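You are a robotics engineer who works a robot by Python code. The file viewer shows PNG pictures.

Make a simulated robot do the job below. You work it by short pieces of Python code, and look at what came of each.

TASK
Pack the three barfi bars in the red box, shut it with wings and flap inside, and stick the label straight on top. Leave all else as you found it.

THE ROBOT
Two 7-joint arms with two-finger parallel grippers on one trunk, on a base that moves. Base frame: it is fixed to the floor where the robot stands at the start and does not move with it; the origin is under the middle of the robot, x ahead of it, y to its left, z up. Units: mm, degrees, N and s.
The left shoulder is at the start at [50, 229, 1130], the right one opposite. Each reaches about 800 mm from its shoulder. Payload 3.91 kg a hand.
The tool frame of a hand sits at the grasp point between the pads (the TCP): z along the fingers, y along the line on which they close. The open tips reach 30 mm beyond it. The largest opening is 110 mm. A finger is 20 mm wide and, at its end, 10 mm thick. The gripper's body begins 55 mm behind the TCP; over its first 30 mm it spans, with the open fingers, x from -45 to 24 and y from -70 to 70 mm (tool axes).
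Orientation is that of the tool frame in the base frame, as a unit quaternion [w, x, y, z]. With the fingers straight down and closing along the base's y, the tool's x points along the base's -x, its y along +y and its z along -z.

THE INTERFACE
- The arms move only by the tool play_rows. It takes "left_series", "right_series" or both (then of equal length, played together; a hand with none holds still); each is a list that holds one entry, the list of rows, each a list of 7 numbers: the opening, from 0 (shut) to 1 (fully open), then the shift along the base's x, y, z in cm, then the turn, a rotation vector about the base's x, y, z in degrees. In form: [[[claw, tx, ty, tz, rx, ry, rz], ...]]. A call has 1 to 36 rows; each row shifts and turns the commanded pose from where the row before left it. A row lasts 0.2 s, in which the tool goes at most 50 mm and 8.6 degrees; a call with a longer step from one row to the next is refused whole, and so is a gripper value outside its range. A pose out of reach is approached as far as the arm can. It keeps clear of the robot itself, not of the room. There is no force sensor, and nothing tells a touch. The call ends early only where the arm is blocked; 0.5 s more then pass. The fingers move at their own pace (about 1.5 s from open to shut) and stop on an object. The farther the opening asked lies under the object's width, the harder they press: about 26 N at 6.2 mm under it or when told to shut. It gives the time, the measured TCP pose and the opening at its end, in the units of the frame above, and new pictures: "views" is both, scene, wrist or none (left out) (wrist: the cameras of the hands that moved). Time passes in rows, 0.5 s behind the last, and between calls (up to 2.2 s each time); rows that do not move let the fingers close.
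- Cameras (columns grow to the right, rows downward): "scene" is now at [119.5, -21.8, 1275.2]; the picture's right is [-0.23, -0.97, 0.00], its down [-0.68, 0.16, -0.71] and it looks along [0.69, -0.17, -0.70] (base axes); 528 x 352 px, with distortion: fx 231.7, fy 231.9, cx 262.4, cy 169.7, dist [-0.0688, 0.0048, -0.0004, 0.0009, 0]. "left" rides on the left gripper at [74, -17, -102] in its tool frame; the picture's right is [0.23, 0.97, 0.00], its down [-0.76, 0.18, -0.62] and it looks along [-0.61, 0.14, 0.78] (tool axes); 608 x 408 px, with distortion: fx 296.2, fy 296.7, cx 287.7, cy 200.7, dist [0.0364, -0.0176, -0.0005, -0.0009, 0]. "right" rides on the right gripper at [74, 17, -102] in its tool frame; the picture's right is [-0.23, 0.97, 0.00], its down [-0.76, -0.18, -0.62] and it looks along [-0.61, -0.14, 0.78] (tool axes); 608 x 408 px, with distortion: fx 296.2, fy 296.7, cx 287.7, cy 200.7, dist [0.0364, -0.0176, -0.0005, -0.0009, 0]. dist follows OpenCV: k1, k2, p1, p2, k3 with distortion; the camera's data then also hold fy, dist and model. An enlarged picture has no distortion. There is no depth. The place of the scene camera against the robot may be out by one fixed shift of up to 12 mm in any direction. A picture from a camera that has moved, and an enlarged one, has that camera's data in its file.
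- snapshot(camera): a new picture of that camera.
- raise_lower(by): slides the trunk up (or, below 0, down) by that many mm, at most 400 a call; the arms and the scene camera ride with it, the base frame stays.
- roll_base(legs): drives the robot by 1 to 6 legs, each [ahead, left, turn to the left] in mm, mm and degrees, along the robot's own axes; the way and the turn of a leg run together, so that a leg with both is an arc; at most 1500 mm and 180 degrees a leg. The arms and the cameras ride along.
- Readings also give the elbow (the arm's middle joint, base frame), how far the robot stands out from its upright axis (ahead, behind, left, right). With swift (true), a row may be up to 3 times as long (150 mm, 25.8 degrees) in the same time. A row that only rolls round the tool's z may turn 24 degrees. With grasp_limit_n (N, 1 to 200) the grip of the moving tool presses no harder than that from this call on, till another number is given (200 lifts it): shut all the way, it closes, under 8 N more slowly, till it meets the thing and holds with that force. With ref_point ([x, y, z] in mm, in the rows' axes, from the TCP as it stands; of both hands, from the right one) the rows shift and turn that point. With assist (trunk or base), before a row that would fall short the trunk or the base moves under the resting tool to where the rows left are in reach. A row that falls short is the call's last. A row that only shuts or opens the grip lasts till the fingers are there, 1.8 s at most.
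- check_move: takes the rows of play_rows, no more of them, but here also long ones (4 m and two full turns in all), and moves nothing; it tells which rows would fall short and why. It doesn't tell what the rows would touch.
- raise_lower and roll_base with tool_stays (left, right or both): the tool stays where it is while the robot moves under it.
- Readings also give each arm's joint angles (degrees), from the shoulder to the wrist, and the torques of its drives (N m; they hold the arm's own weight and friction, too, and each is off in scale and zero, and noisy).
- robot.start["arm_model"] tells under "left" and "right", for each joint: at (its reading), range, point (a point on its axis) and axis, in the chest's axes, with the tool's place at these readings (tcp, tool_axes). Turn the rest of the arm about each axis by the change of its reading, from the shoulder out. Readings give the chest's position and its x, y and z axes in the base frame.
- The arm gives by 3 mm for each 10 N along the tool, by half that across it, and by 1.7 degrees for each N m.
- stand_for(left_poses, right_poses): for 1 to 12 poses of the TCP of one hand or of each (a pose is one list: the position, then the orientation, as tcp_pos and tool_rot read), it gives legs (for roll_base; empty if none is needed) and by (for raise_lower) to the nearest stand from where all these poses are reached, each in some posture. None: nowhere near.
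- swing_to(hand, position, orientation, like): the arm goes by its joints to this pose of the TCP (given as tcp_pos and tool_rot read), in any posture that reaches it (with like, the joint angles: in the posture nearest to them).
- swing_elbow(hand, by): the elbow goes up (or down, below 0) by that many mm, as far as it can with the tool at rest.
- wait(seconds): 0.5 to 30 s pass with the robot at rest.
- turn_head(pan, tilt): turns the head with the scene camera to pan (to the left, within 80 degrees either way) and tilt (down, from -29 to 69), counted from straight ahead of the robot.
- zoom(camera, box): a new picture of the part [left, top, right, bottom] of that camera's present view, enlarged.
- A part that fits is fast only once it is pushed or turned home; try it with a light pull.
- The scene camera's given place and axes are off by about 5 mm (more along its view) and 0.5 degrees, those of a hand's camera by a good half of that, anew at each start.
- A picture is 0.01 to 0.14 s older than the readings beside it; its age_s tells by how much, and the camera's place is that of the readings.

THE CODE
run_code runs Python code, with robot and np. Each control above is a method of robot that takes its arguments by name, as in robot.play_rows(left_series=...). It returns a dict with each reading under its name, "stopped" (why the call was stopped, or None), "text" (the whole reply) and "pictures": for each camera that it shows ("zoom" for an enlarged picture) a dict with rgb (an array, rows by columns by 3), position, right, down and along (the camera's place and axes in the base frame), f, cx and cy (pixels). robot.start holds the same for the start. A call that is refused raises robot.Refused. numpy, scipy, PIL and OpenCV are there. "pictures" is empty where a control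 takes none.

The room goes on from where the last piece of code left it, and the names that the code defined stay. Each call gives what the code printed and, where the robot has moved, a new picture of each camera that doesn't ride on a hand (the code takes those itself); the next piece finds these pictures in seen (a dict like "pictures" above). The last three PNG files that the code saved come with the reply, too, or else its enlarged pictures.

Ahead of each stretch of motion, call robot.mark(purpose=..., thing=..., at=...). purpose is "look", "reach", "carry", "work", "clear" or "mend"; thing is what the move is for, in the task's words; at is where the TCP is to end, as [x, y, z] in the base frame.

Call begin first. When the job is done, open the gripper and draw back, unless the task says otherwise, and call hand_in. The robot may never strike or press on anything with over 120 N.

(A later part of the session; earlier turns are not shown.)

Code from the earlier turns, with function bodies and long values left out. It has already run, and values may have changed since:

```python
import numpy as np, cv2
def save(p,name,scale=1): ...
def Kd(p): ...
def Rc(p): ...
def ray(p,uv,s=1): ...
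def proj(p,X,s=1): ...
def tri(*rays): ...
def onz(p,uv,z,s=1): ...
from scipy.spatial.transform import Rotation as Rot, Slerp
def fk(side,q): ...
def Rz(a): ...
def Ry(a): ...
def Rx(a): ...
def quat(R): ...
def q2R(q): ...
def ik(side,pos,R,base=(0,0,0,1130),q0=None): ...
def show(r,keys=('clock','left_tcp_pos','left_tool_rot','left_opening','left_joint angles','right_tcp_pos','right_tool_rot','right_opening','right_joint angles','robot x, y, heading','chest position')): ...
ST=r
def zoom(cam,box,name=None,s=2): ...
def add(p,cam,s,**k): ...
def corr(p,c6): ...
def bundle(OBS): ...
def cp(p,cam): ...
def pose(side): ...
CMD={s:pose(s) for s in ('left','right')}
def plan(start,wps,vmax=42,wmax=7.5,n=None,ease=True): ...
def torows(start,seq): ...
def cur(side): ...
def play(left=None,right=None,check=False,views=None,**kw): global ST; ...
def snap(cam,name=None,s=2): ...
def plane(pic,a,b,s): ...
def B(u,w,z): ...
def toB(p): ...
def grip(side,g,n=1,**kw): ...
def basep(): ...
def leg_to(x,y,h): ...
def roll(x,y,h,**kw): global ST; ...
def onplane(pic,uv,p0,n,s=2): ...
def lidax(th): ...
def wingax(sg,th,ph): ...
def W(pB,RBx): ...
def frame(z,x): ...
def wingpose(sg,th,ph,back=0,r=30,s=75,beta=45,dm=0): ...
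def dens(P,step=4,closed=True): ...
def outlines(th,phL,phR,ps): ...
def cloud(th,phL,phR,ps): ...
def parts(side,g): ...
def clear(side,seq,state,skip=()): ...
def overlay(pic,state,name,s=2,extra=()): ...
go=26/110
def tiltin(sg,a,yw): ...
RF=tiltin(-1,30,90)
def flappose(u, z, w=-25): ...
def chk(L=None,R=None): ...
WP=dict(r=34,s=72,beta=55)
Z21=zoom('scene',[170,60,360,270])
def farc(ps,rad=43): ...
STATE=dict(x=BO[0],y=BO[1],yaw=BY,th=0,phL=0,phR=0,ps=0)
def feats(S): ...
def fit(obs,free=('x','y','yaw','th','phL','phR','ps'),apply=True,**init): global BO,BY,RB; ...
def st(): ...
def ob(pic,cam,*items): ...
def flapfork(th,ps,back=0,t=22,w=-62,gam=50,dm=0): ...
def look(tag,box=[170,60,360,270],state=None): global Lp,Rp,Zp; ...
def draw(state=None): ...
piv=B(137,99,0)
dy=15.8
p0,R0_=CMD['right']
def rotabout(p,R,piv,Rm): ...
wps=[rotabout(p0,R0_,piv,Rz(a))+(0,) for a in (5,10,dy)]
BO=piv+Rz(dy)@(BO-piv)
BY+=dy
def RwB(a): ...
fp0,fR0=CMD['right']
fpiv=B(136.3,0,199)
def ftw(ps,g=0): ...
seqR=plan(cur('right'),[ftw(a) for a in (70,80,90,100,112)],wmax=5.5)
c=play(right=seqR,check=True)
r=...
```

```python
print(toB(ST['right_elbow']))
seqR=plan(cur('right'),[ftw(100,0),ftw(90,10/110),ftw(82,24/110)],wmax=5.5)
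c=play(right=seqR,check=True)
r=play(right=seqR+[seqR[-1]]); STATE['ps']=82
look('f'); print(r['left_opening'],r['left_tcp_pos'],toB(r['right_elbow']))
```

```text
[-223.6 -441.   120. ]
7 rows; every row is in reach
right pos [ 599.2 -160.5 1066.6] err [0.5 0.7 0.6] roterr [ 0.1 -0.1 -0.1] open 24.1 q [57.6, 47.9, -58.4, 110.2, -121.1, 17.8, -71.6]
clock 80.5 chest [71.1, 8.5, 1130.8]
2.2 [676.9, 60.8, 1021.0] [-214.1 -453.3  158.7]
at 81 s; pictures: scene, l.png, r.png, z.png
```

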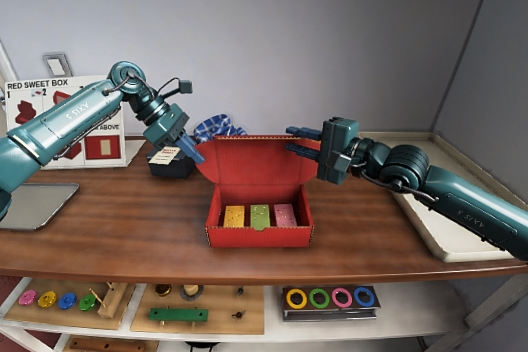

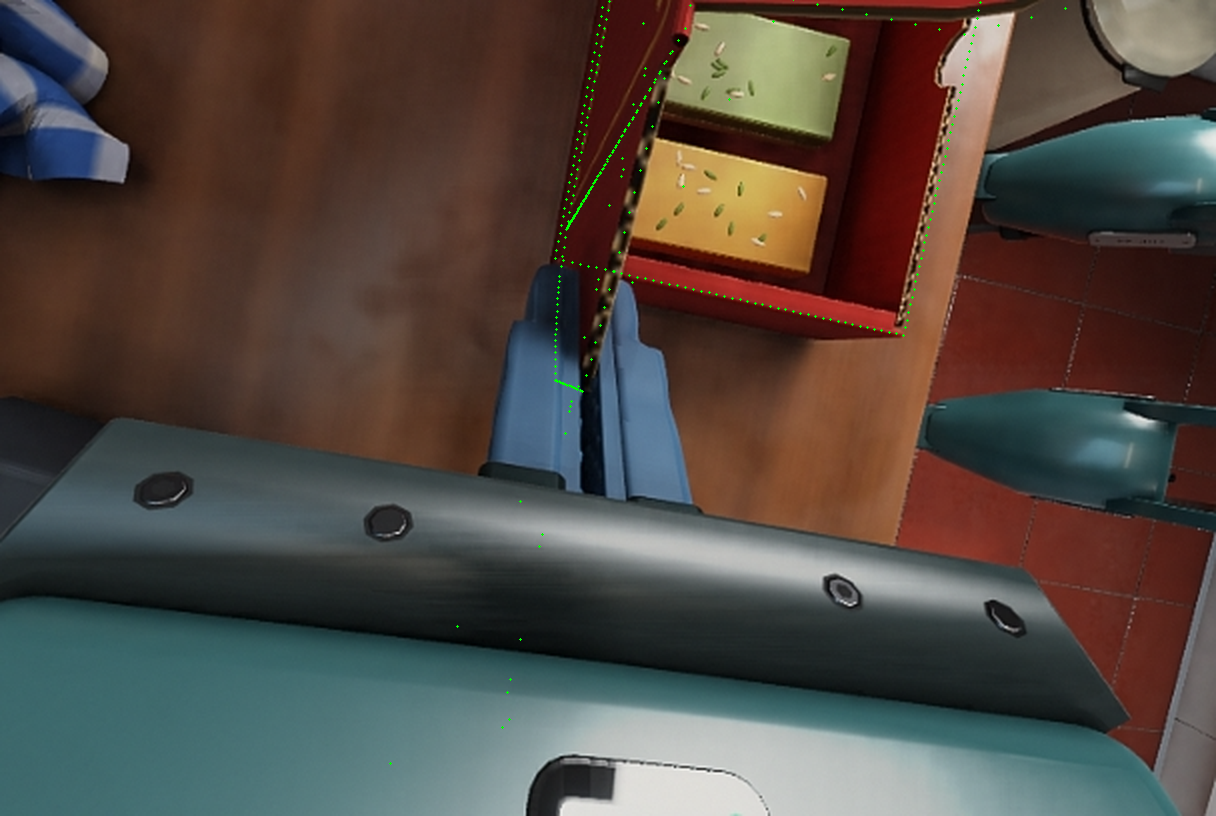

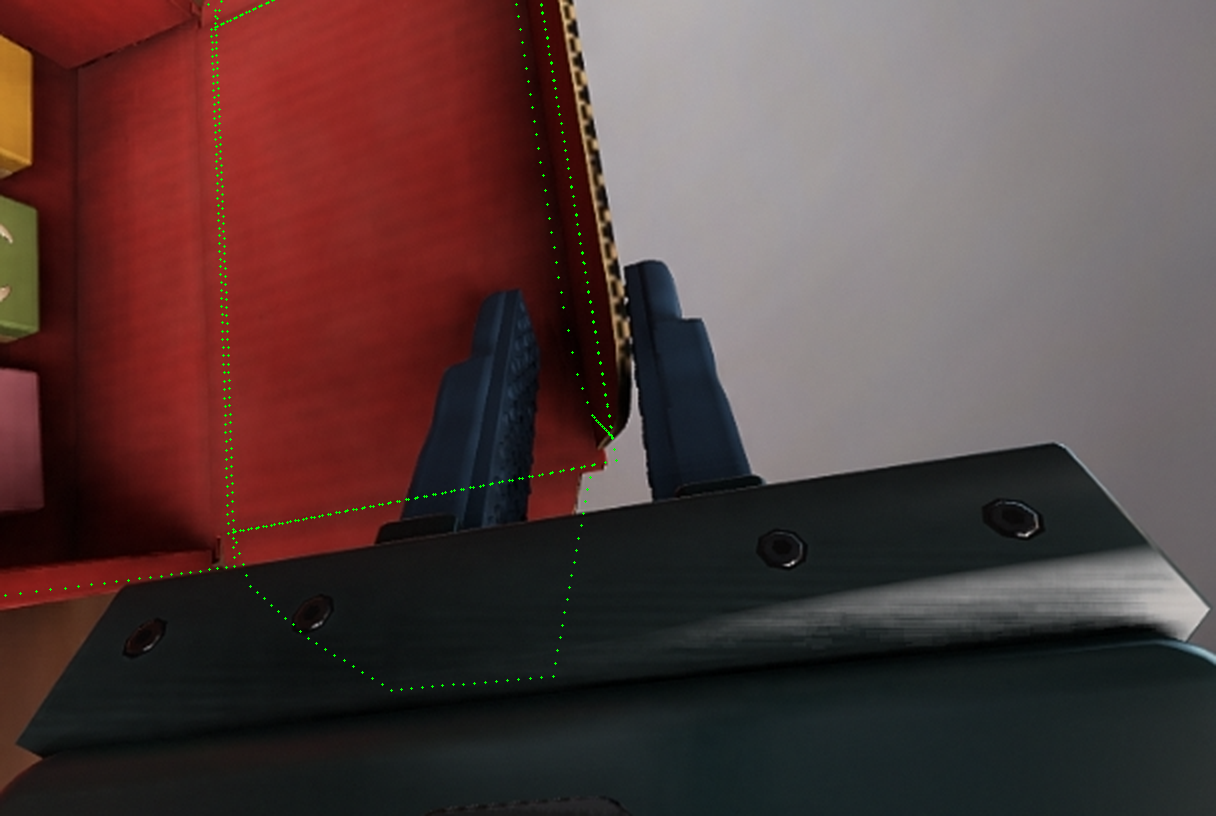

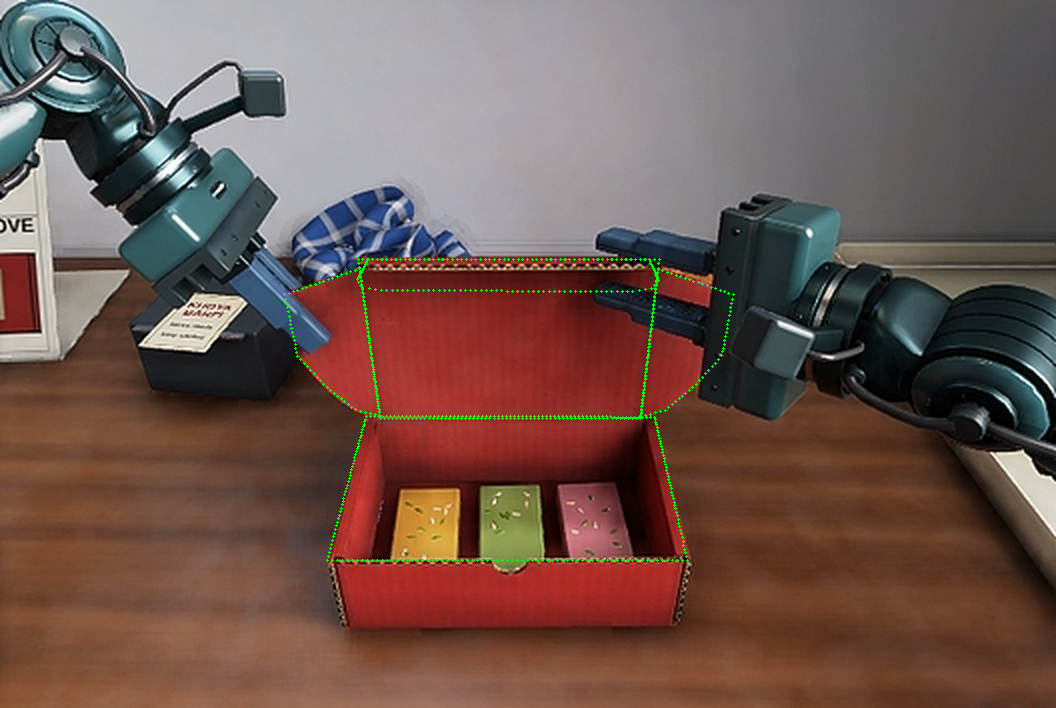

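```python
seqR=plan(cur('right'),[ftw(68,24/110),ftw(55,24/110)],wmax=5.5)
r=play(right=seqR); STATE['ps']=55
look('g'); print(r['left_opening'],r['left_tcp_pos'],toB(r['right_elbow']))
```

```text
right pos [ 604.7 -160.4 1083.2] err [-0.3  1.9 -0. ] roterr [-0.   0.2  0.2] open 23.9 q [70.5, 45.7, -60.4, 104.3, -96.5, 39.3, -65.6]
clock 82.2 chest [70.5, 8.2, 1130.8]
2.2 [677.0, 60.9, 1021.0] [-183.2 -444.5  199.3]
at 82 s; pictures: scene, l.png, r.png, z.png
```

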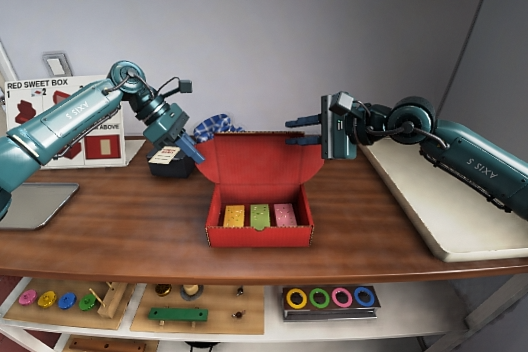

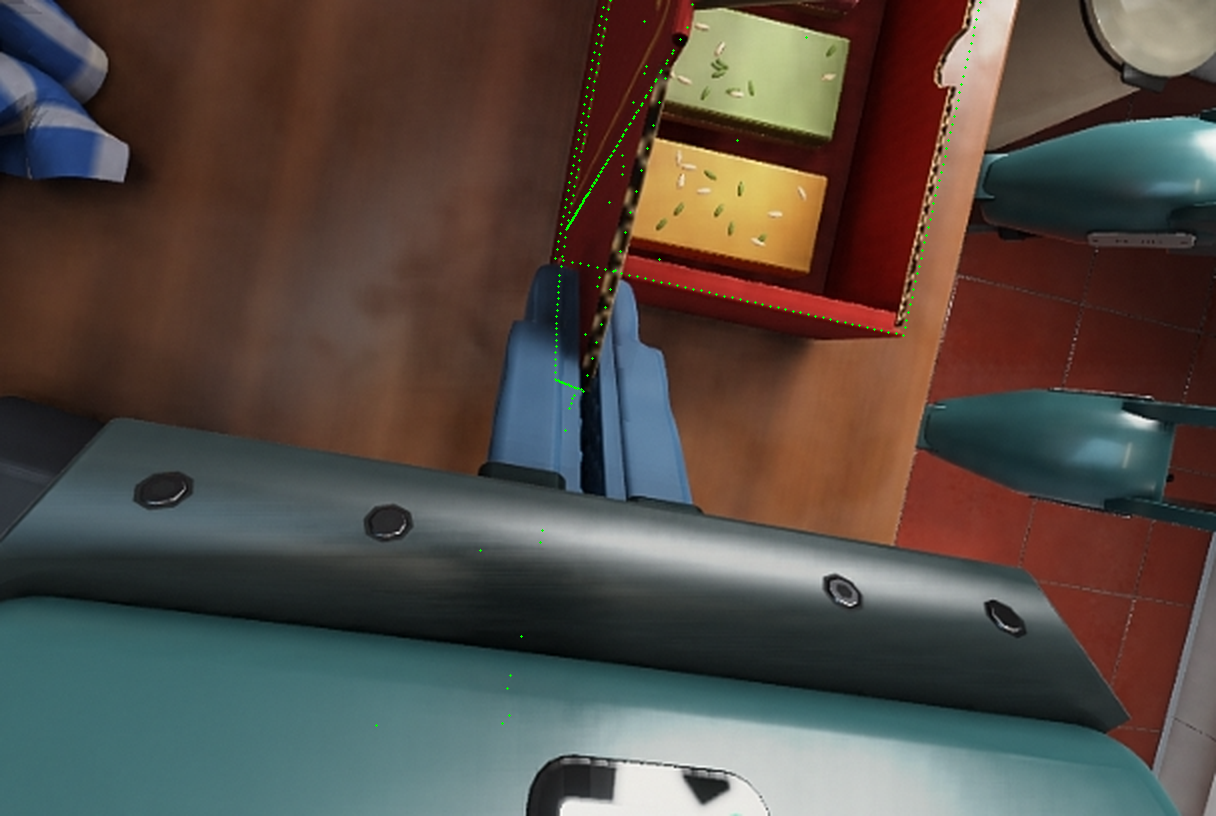

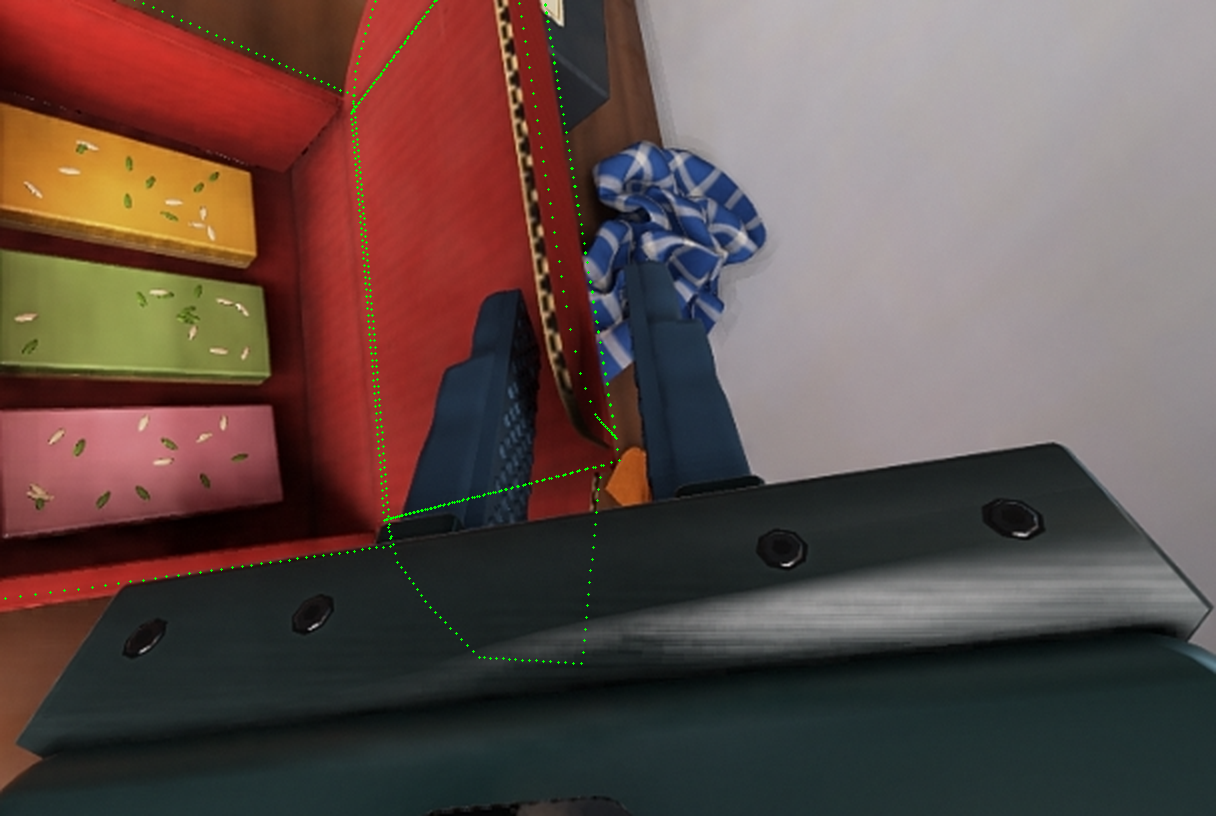

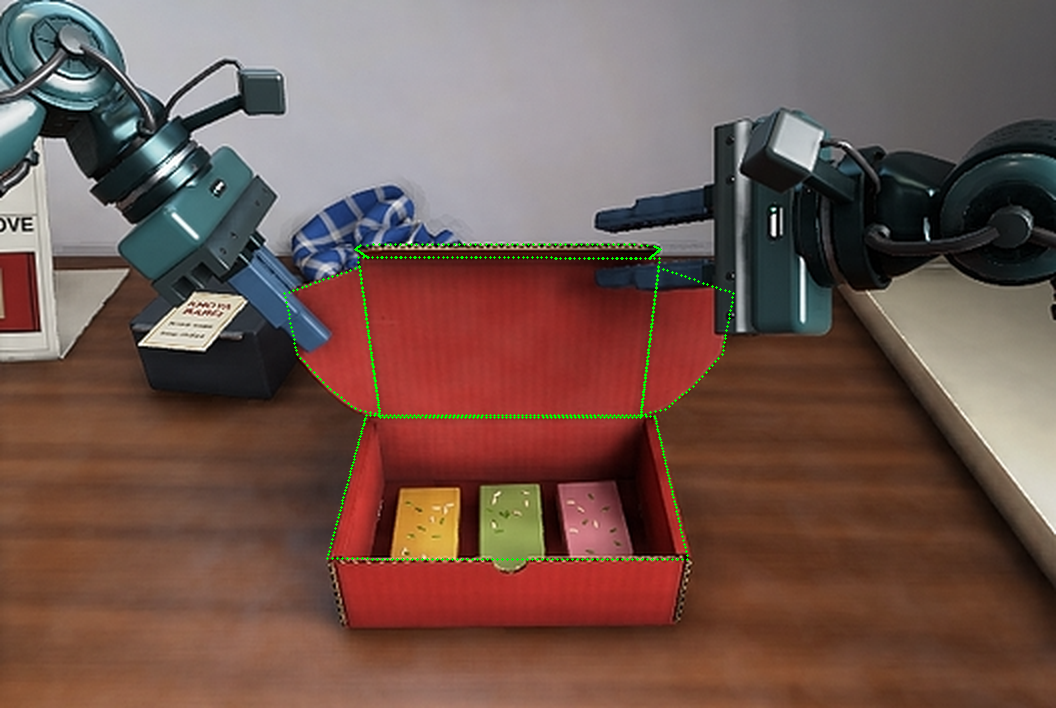

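```python
print(ST['right_joint torques'])
obs=ob(Zp,'scene',('FTL',(329,559)),('FTR',(690,559)),('FBL',(344,626)),('FBR',(681,625)),('BTR',(658,416)),('BTL',(367,415)),('wingL',(286,294)),('wingR',(736,291)))
obs+=ob(Lp,'left',('FTL',(901,335)),('lidTL',(681,41)))
obs+=ob(Rp,'right',('ftop',(503,10)),('ftop',(551,330)),('fcrease',(548,20)),('fcrease',(596,340)))
S=fit(obs,free=('x','y','yaw','th','ps'))
p0,R0_=CMD['right']
seqR=plan(cur('right'),[(p0-R0_[:,2]*50,R0_,24/110,1.5),(wingpose(-1,0,0,100,**WP)[0]+Rz(BY)@np.array([-25,0,0]),(Rot.from_matrix(wingpose(-1,0,0,**WP)[1])*Rot.from_rotvec(0.3*(Rot.from_matrix(wingpose(-1,0,0,**WP)[1]).inv()*Rot.from_matrix(R0_)).as_rotvec())).as_matrix(),go),wingpose(-1,0,0,58,**WP)+(go,2)],vmax=30)
clear('right',seqR,st())
sts=[(0,0),(0,20),(0,40),(0,60),(0,80),(0,95),(10,95),(20,95),(30,95),(40,95),(45,95),(50,95),(55,95)]
R=seqR+[wingpose(-1,th,ph,**WP)+(0,) for th,ph in sts]
L=[cur('left')]*len(seqR)+[wingpose(1,th,ph,**WP)+(0,) for th,ph in sts]
print(len(seqR)); chk(L,R)
clear('left',L[len(seqR):],lambda i:(sts[i][0],sts[i][1],sts[i][1],58))
```

```text
[7.47, 2.37, 5.16, 1.56, 0.03, -1.38, -0.2]
{'x': 516.9, 'y': -65.0, 'yaw': -9.7, 'th': 0.6, 'phL': 0.0, 'phR': -1.2, 'ps': 59.1}
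[('FTL', 1.0), ('FTR', 0.4), ('FBL', 0.9), ('FBR', 2.8), ('BTR', 2.1), ('BTL', 2.1), ('wingL', 0.7), ('wingR', 1.4), ('FTL', 3.1), ('lidTL', 3.9), ('ftop', 0.1), ('ftop', 3.5), ('fcrease', 0.1), ('fcrease', 1.6)]
right clear<25: {('f', 'lid'): (21.6, 0), ('f', 'wingR'): (21.7, 13), ('f', 'flap'): (8.7, 0)}
14
left hand would fall short: row 26, 27 (row 26: joint 3, 5 at its end (1 is at the shoulder); short by 6.0 mm and 3.0 degrees; another posture of the arm reaches the last pose; with assist the robot looks for a place from which the rows are in reach)
right hand would fall short: row 27 (row 27: joint 3, 5 at its end (1 is at the shoulder); short by 11.0 mm and 5.0 degrees; another posture of the arm reaches the last pose; with assist the robot looks for a place from which the rows are in reach)
left clear<25: {('f', 'lid'): (24.4, 5), ('f', 'wingL'): (0.0, 0), ('body', 'flap'): (12.4, 5), ('f', 'walls'): (2.7, 12), ('body', 'walls'): (18.2, 12)}
at 82 s; pictures: scene
```

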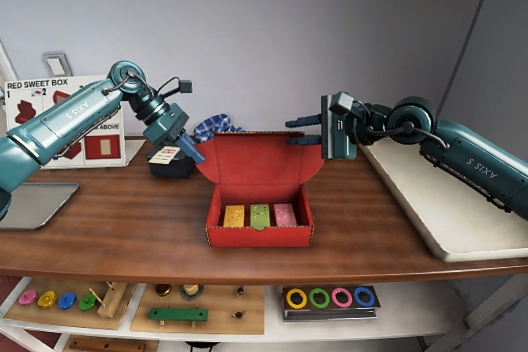

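```python
robot.mark(purpose="reach", thing="right wing of the red box", at=wingpose(-1,0,0,**WP)[0].round().tolist())
WPR=dict(r=35,s=72,beta=55)
seqR=plan(cur('right'),[(p0-R0_[:,2]*50,R0_,24/110,1.5),(wingpose(-1,0,0,100,**WP)[0]+Rz(BY)@np.array([-25,0,0]),(Rot.from_matrix(wingpose(-1,0,0,**WP)[1])*Rot.from_rotvec(0.3*(Rot.from_matrix(wingpose(-1,0,0,**WP)[1]).inv()*Rot.from_matrix(R0_)).as_rotvec())).as_matrix(),go),wingpose(-1,0,0,58,**WPR)+(go,2),wingpose(-1,0,0,25,**WPR)+(22/110,2),wingpose(-1,0,0,0,**WPR)+(16/110,2)],vmax=30)
clear('right',seqR,st())
r=play(right=seqR)
look('h')
```

```text
right clear<25: {('f', 'lid'): (21.5, 0), ('f', 'wingR'): (7.7, 17), ('f', 'flap'): (8.7, 0)}
right pos [ 627.9 -233.8 1019.8] err [ 1.   0.7 -1.6] roterr [0.1 0.2 0.2] open 15.6 q [83.5, 30.7, -67.0, 61.7, -73.9, 86.9, -59.1]
clock 86.5 chest [70.5, 8.2, 1130.9]
at 86 s; pictures: scene, l.png, r.png, z.png
```

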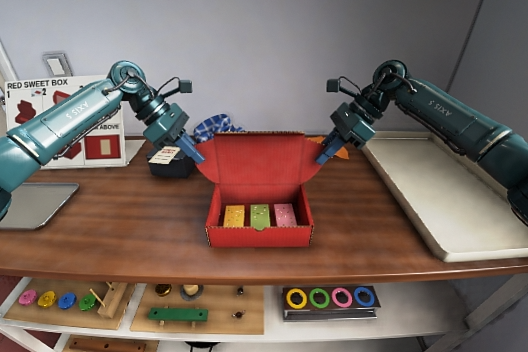

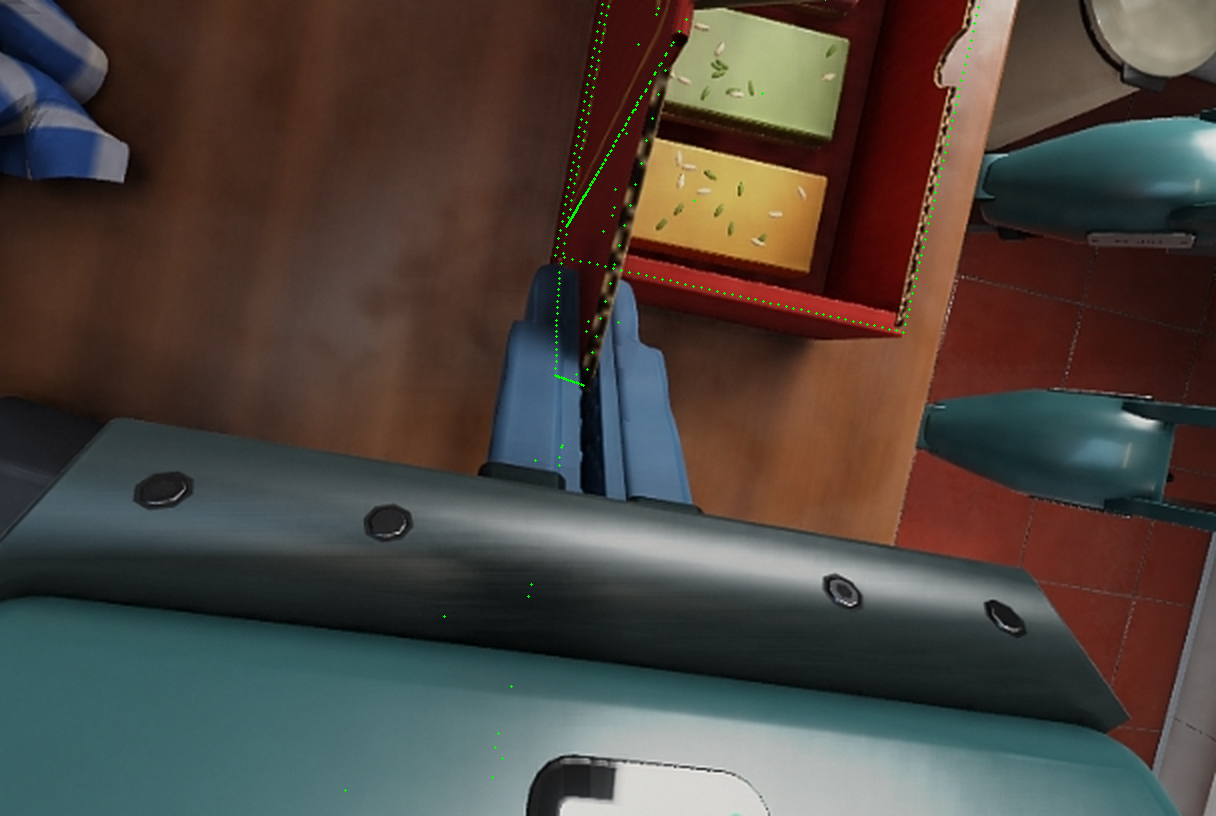

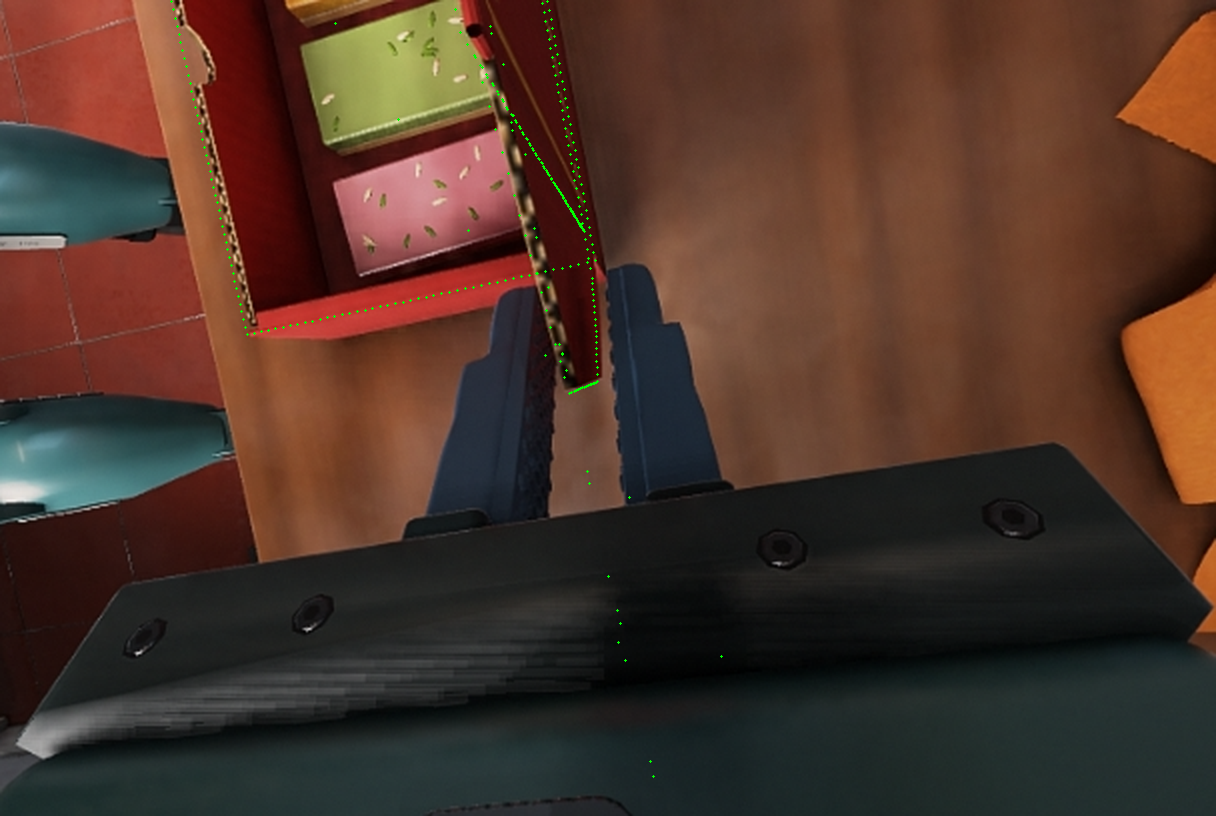

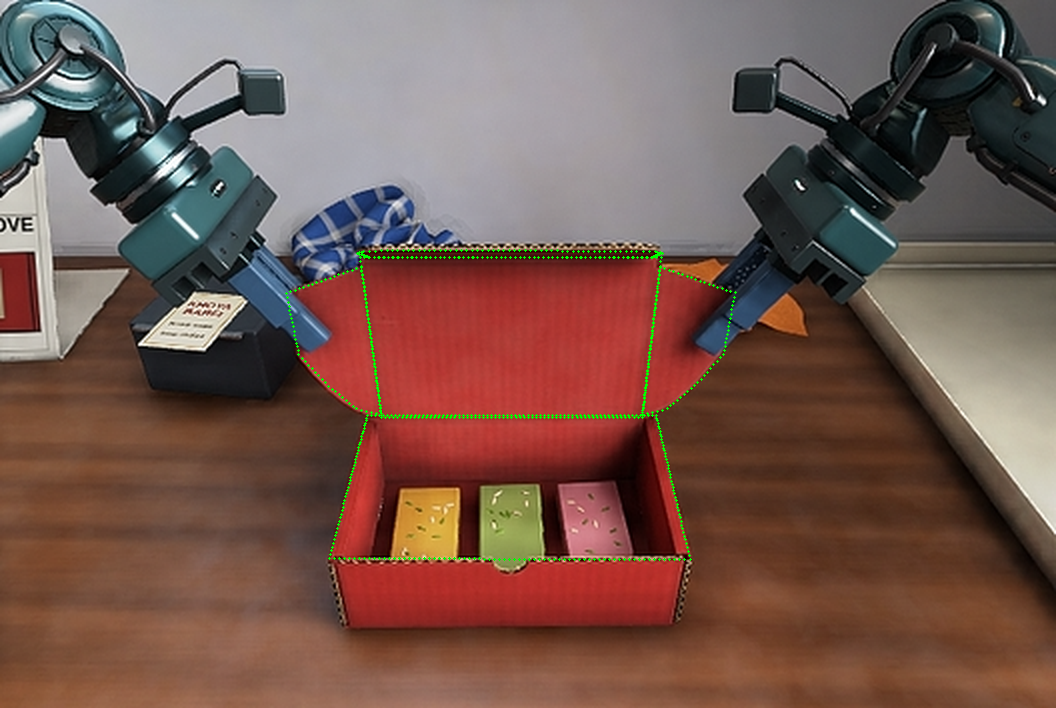

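```python
r=grip('right',0)
M0={s:pose(s) for s in ('left','right')}; E0={s:M0[s][0]-CMD[s][0] for s in M0}; RC0={s:CMD[s][1] for s in M0}
print({s:toB(M0[s][0]) for s in M0},E0)
hp=B(136.5,0,65)
def wtarget(s,th,ph):
    sg=1 if s=='left' else -1
    p,R=rotabout(M0[s][0],RC0[s],B(136.5,0.5+sg*98.3,0),Rz(sg*ph))
    return rotabout(p,R,hp,RwB(th))
def wcmd(s,th,ph,E):
    p,R=wtarget(s,th,ph); return (p-E,R,0)
robot.mark(purpose="work", thing="wings of the red box", at=wtarget('left',0,95)[0].round().tolist())
phs=[12,24,36,48,60,72,84,95]
sq={s:plan(cur(s),[wcmd(s,0,ph,E0[s]*(1-0.6*ph/95)) for ph in phs],wmax=6,n=18) for s in M0}
c=play(left=sq['left'],right=sq['right'],check=True)
if 'every row' in c['text']:
    r=play(left=sq['left'],right=sq['right'])
    STATE.update(phL=95,phR=95,ps=57,th=0)
    print({s:(Rz(-BY)@(pose(s)[0]-wtarget(s,0,95)[0])).round(1) for s in M0})
    look('i')
```

```text
right pos [ 627.8 -233.8 1019.7] err [ 0.9  0.7 -1.7] roterr [-0.   0.2  0.2] open 2.1 q [83.5, 30.7, -67.1, 61.7, -73.9, 86.9, -59.2]
clock 87.0 chest [70.5, 8.2, 1130.9]
{'left': array([136.5, 151.1, 158.7]), 'right': array([ 137.8, -147.7,  157.4])} {'left': array([ 1.36,  3.17, -0.42]), 'right': array([ 0.89,  0.66, -1.72])}
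18 rows; every row is in reach
left pos [ 615.4   14.2 1021.8] err [-0.1  1.8  0.6] roterr [-0.  -0.1 -0.2] open 2.3 q [88.9, 30.6, -80.1, 104.7, -122.7, 91.5, 75.9]
right pos [ 585.9 -171.6 1020.8] err [-0.1  1.6  0.4] roterr [ 0.2 -0.   0.6] open 2.1 q [89.8, 28.6, -81.3, 103.1, -122.5, 90.4, 76.2]
clock 91.0 chest [70.4, 8.2, 1130.5]
{'left': array([-0.7,  0.4,  0.8]), 'right': array([-0.7,  1.3,  1.1])}
at 91 s; pictures: scene, l.png, r.png, z.png
```

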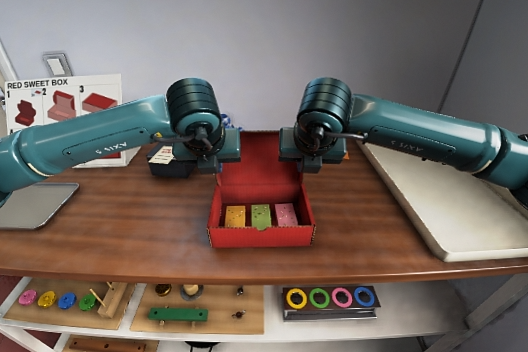

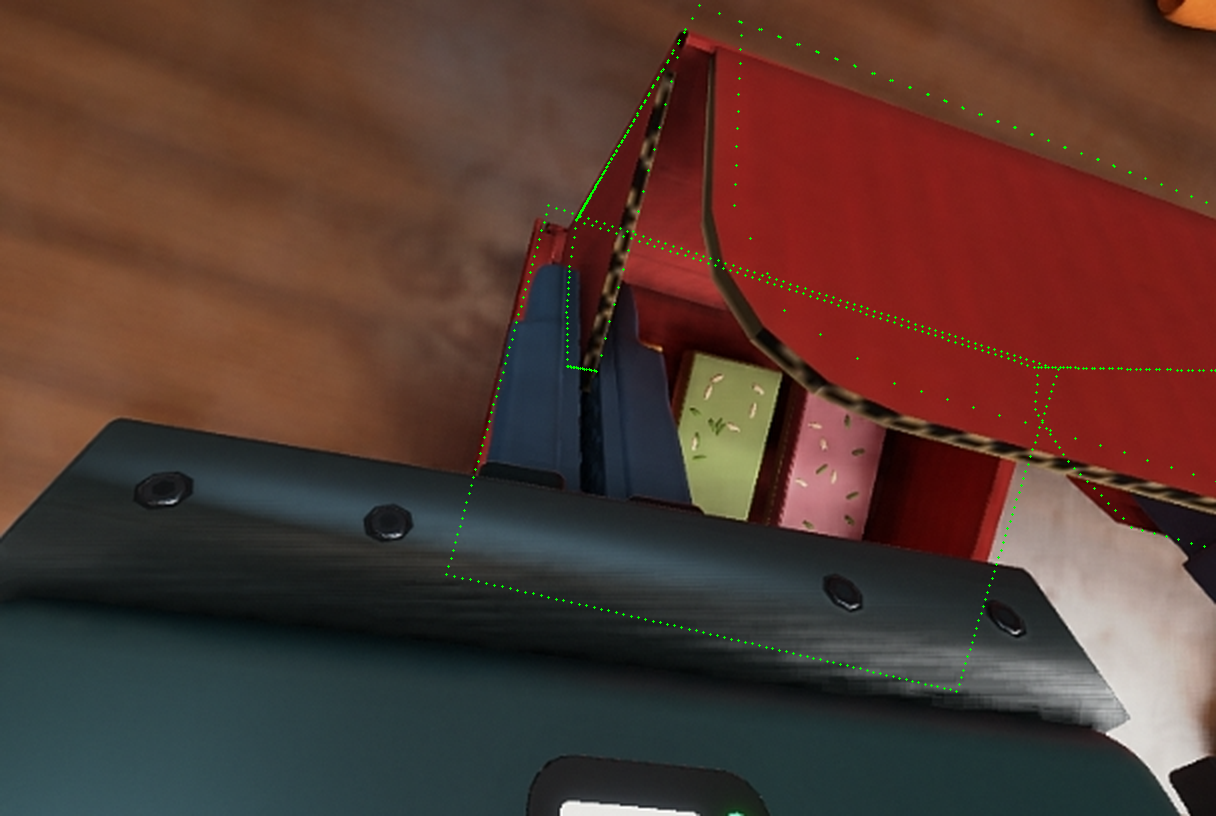

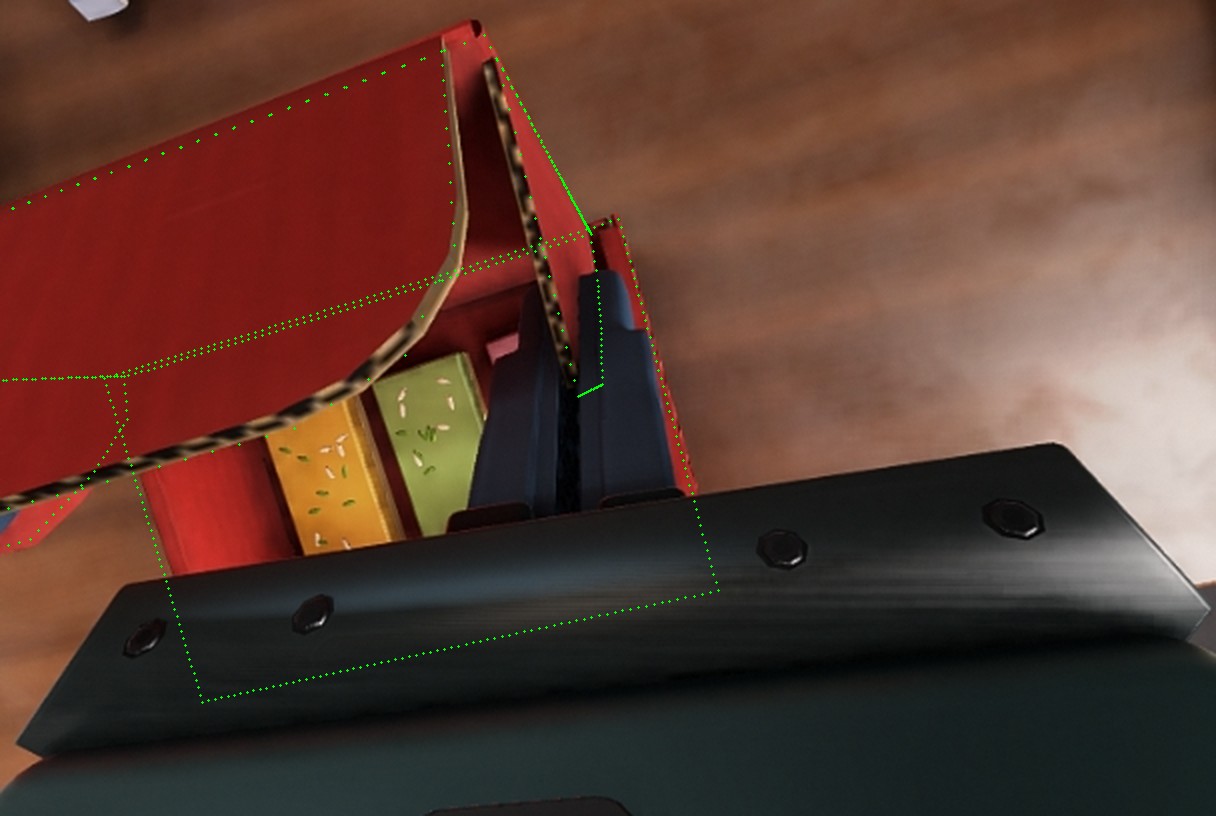

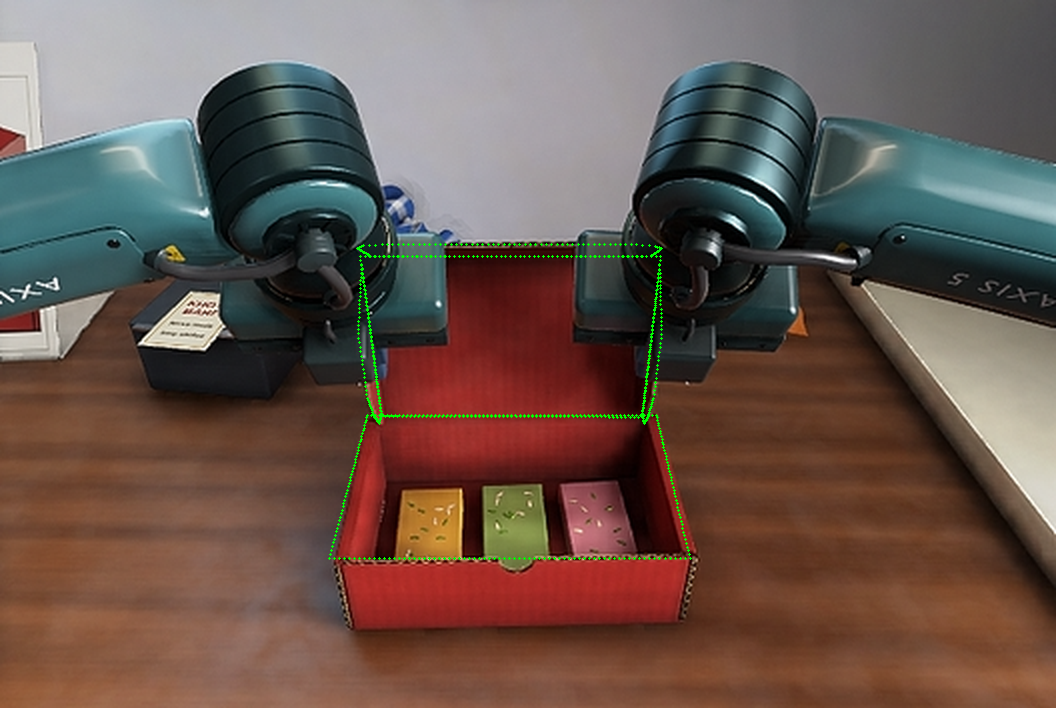

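```python
obs=ob(Zp,'scene',('FTL',(333,561)),('FTR',(697,555)),('FBL',(349,629)),('FBR',(686,621)),('BTR',(660,414)),('BTL',(368,418)))
obs+=ob(Lp,'left',('BTL',(537,217)))+ob(Rp,'right',('BTR',(616,214)))
S=fit(obs,free=('x','y','yaw'))
M1={s:(CMD[s][0].copy(),CMD[s][1].copy()) for s in M0}; hp=B(136.5,0,65)
def tcmd(s,th): return rotabout(M1[s][0],M1[s][1],hp,RwB(th))+(0,)
robot.mark(purpose="work", thing="lid of the red box", at=tcmd('left',45)[0].round().tolist())
sq={s:plan(cur(s),[tcmd(s,t) for t in (8,16,25)],n=9) for s in M0}
c=play(left=sq['left'],right=sq['right'],check=True)
if 'every row' in c['text']:
    r=play(left=sq['left'],right=sq['right'])
    STATE.update(th=25)
    look('j',box=[190,140,335,265])
```

```text
{'x': 515.8, 'y': -68.9, 'yaw': -8.1, 'th': 0.0, 'phL': 95.0, 'phR': 95.0, 'ps': 57.0}
[('FTL', 2.1), ('FTR', 1.0), ('FBL', 0.4), ('FBR', 2.4), ('BTR', 3.7), ('BTL', 1.3), ('BTL', 4.4), ('BTR', 0.5)]
9 rows; every row is in reach
left pos [581.6  20.1 991.5] err [ 0.8  2.7 -0. ] roterr [ 0.1  0.2 -0.4] open 2.3 q [82.4, 34.5, -91.2, 123.9, -158.0, 92.2, 94.1]
right pos [ 552.2 -165.8  989.7] err [0.3 2.6 0.1] roterr [ 0.1 -0.   0.5] open 2.1 q [83.0, 33.2, -91.8, 122.6, -157.9, 90.4, 95.6]
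clock 93.2 chest [70.5, 8.3, 1130.5]
at 93 s; pictures: scene, l.png, r.png, z.png
```

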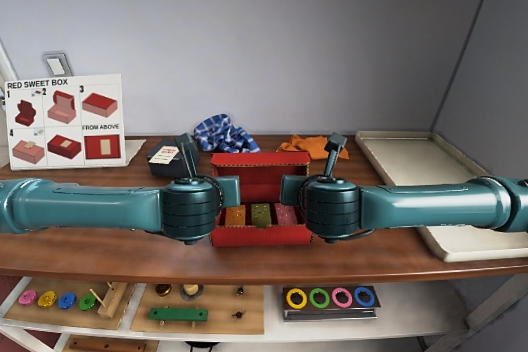

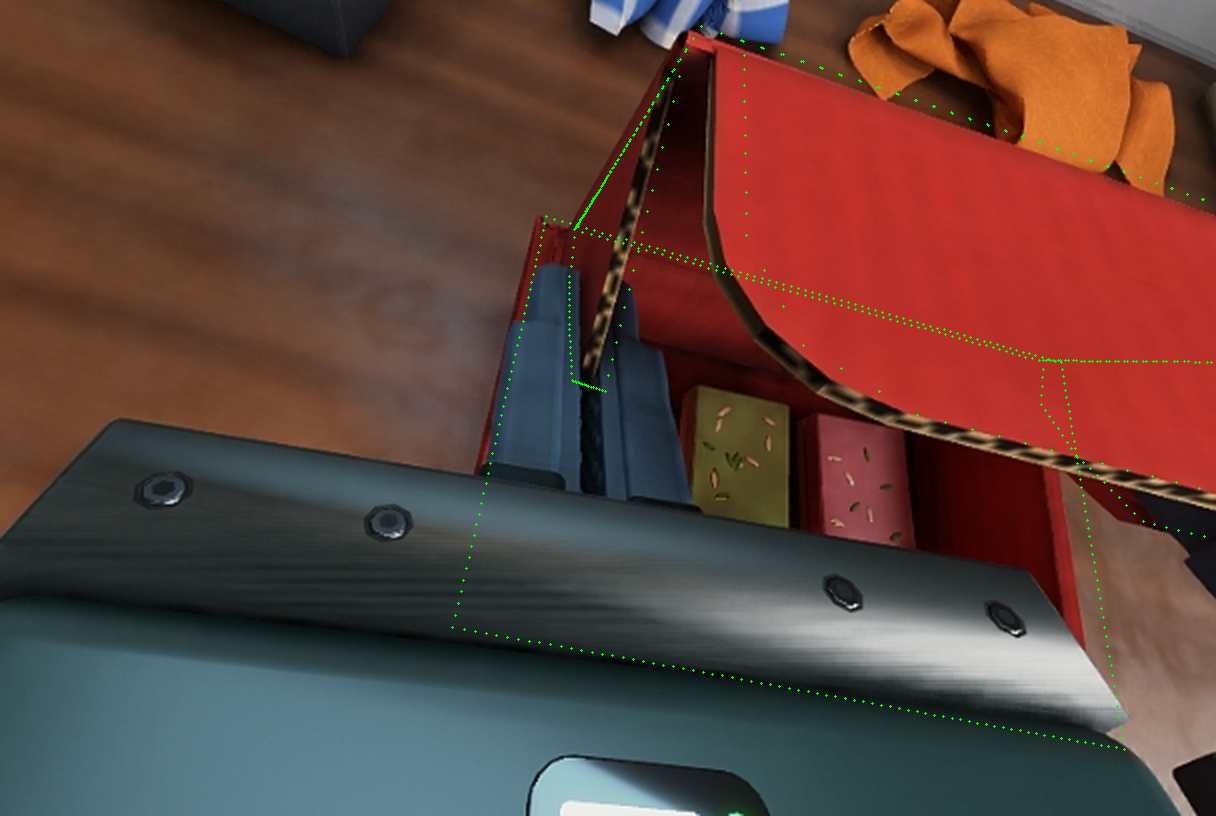

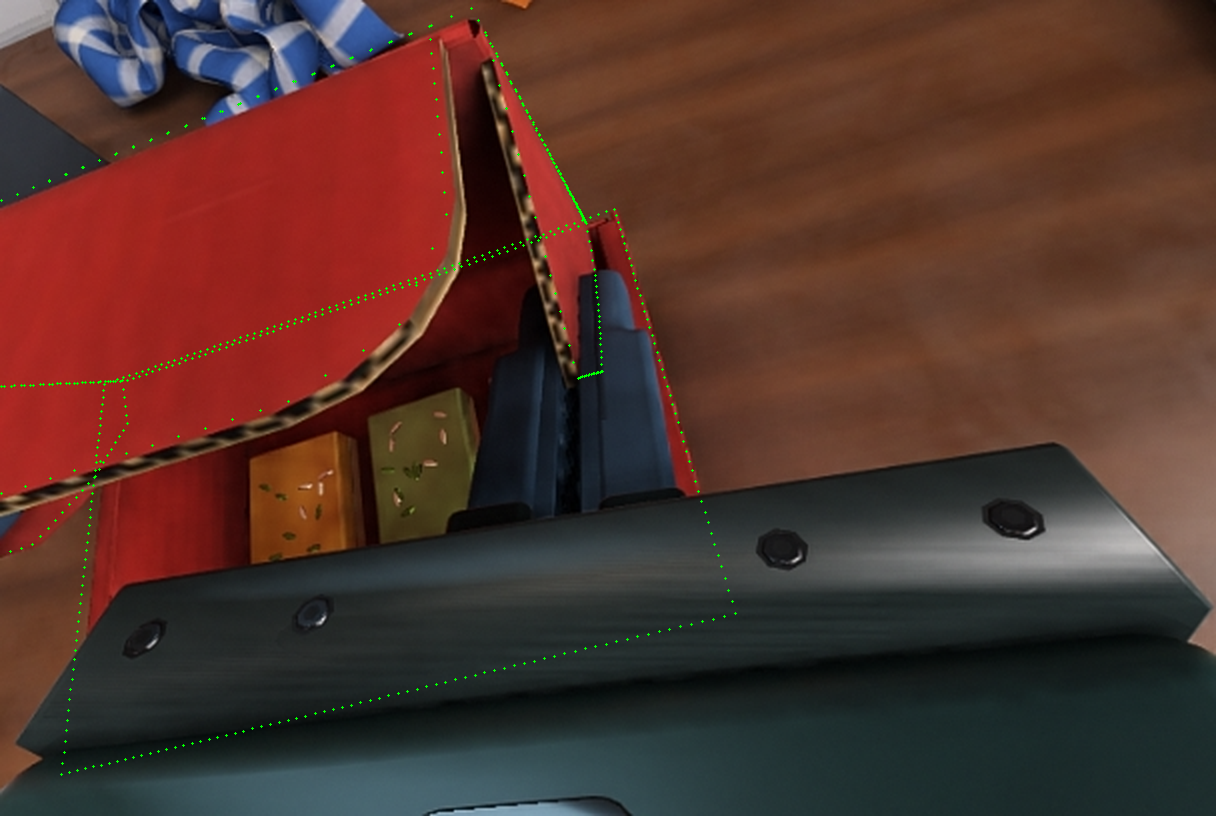

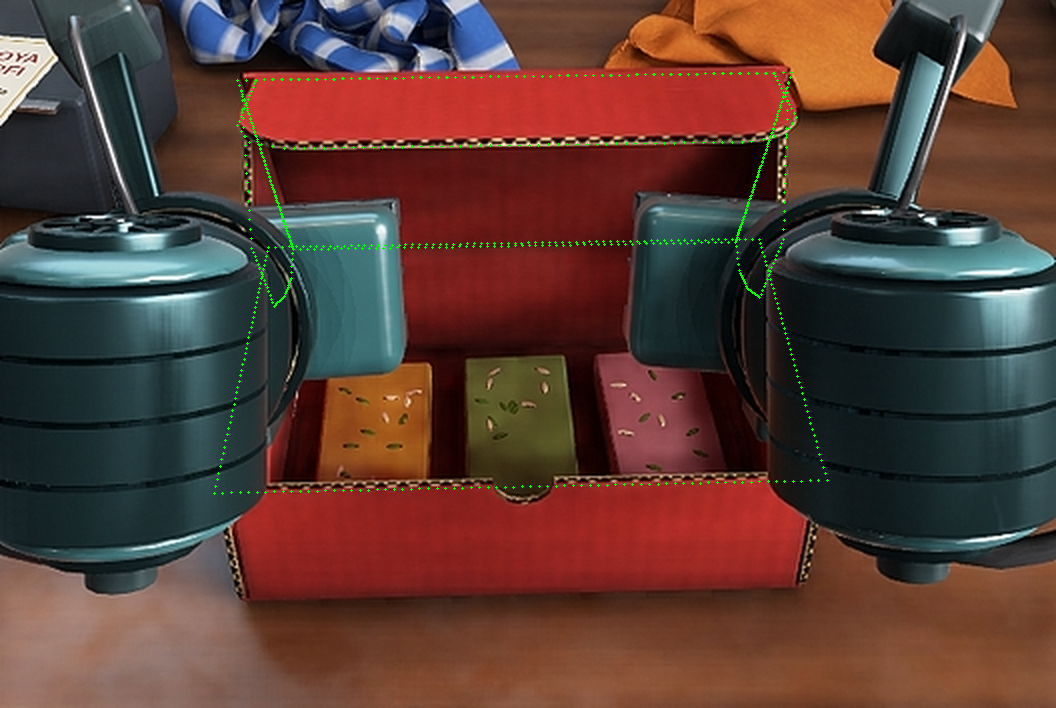

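```python
# fingertip length from the earlier side view of the shut right hand
pic=cp(Z21,'scene'); pR=np.array([670.5,-138.0,1163.4])
for u in [(549,123),(575,141),(577,90),(600,105)]:
    o,v=ray(pic,u,2); o=RF.T@(o-pR); v=RF.T@v; yy=np.sign(o[1])*9; print((o+v*(yy-o[1])/v[1]).round(1))
sq={s:plan(cur(s),[tcmd(s,t) for t in (32,39,45)],n=9) for s in M0}
c=play(left=sq['left'],right=sq['right'],check=True)
if 'every row' in c['text']:
    r=play(left=sq['left'],right=sq['right'])
    STATE.update(th=45)
    look('j',box=[190,140,335,265]); print(toB(r['left_elbow']),toB(r['right_elbow']))
```

```text
[10.5 -9.  26.3]
[-9.3 -9.  27.7]
[ 6.1 -9.   1.1]
[-10.7  -9.    1.6]
9 rows; every row is in reach
left pos [564.1  20.2 960.2] err [0.  0.4 1.4] roterr [ 0.4  0.  -0.3] open 2.3 q [112.4, 7.8, -143.4, 125.0, -163.7, 95.9, 148.7]
right pos [ 536.1 -164.   955.8] err [ 0.1  2.1 -0.3] roterr [-0.   0.1  0.8] open 2.1 q [113.5, 5.5, -145.1, 123.9, -164.3, 93.4, 153.2]
clock 95.4 chest [70.4, 8.3, 1131.2]
[-100.7  264.3  371.4] [-119.1 -245.6  377.3]
at 95 s; pictures: scene, l.png, r.png, z.png
```

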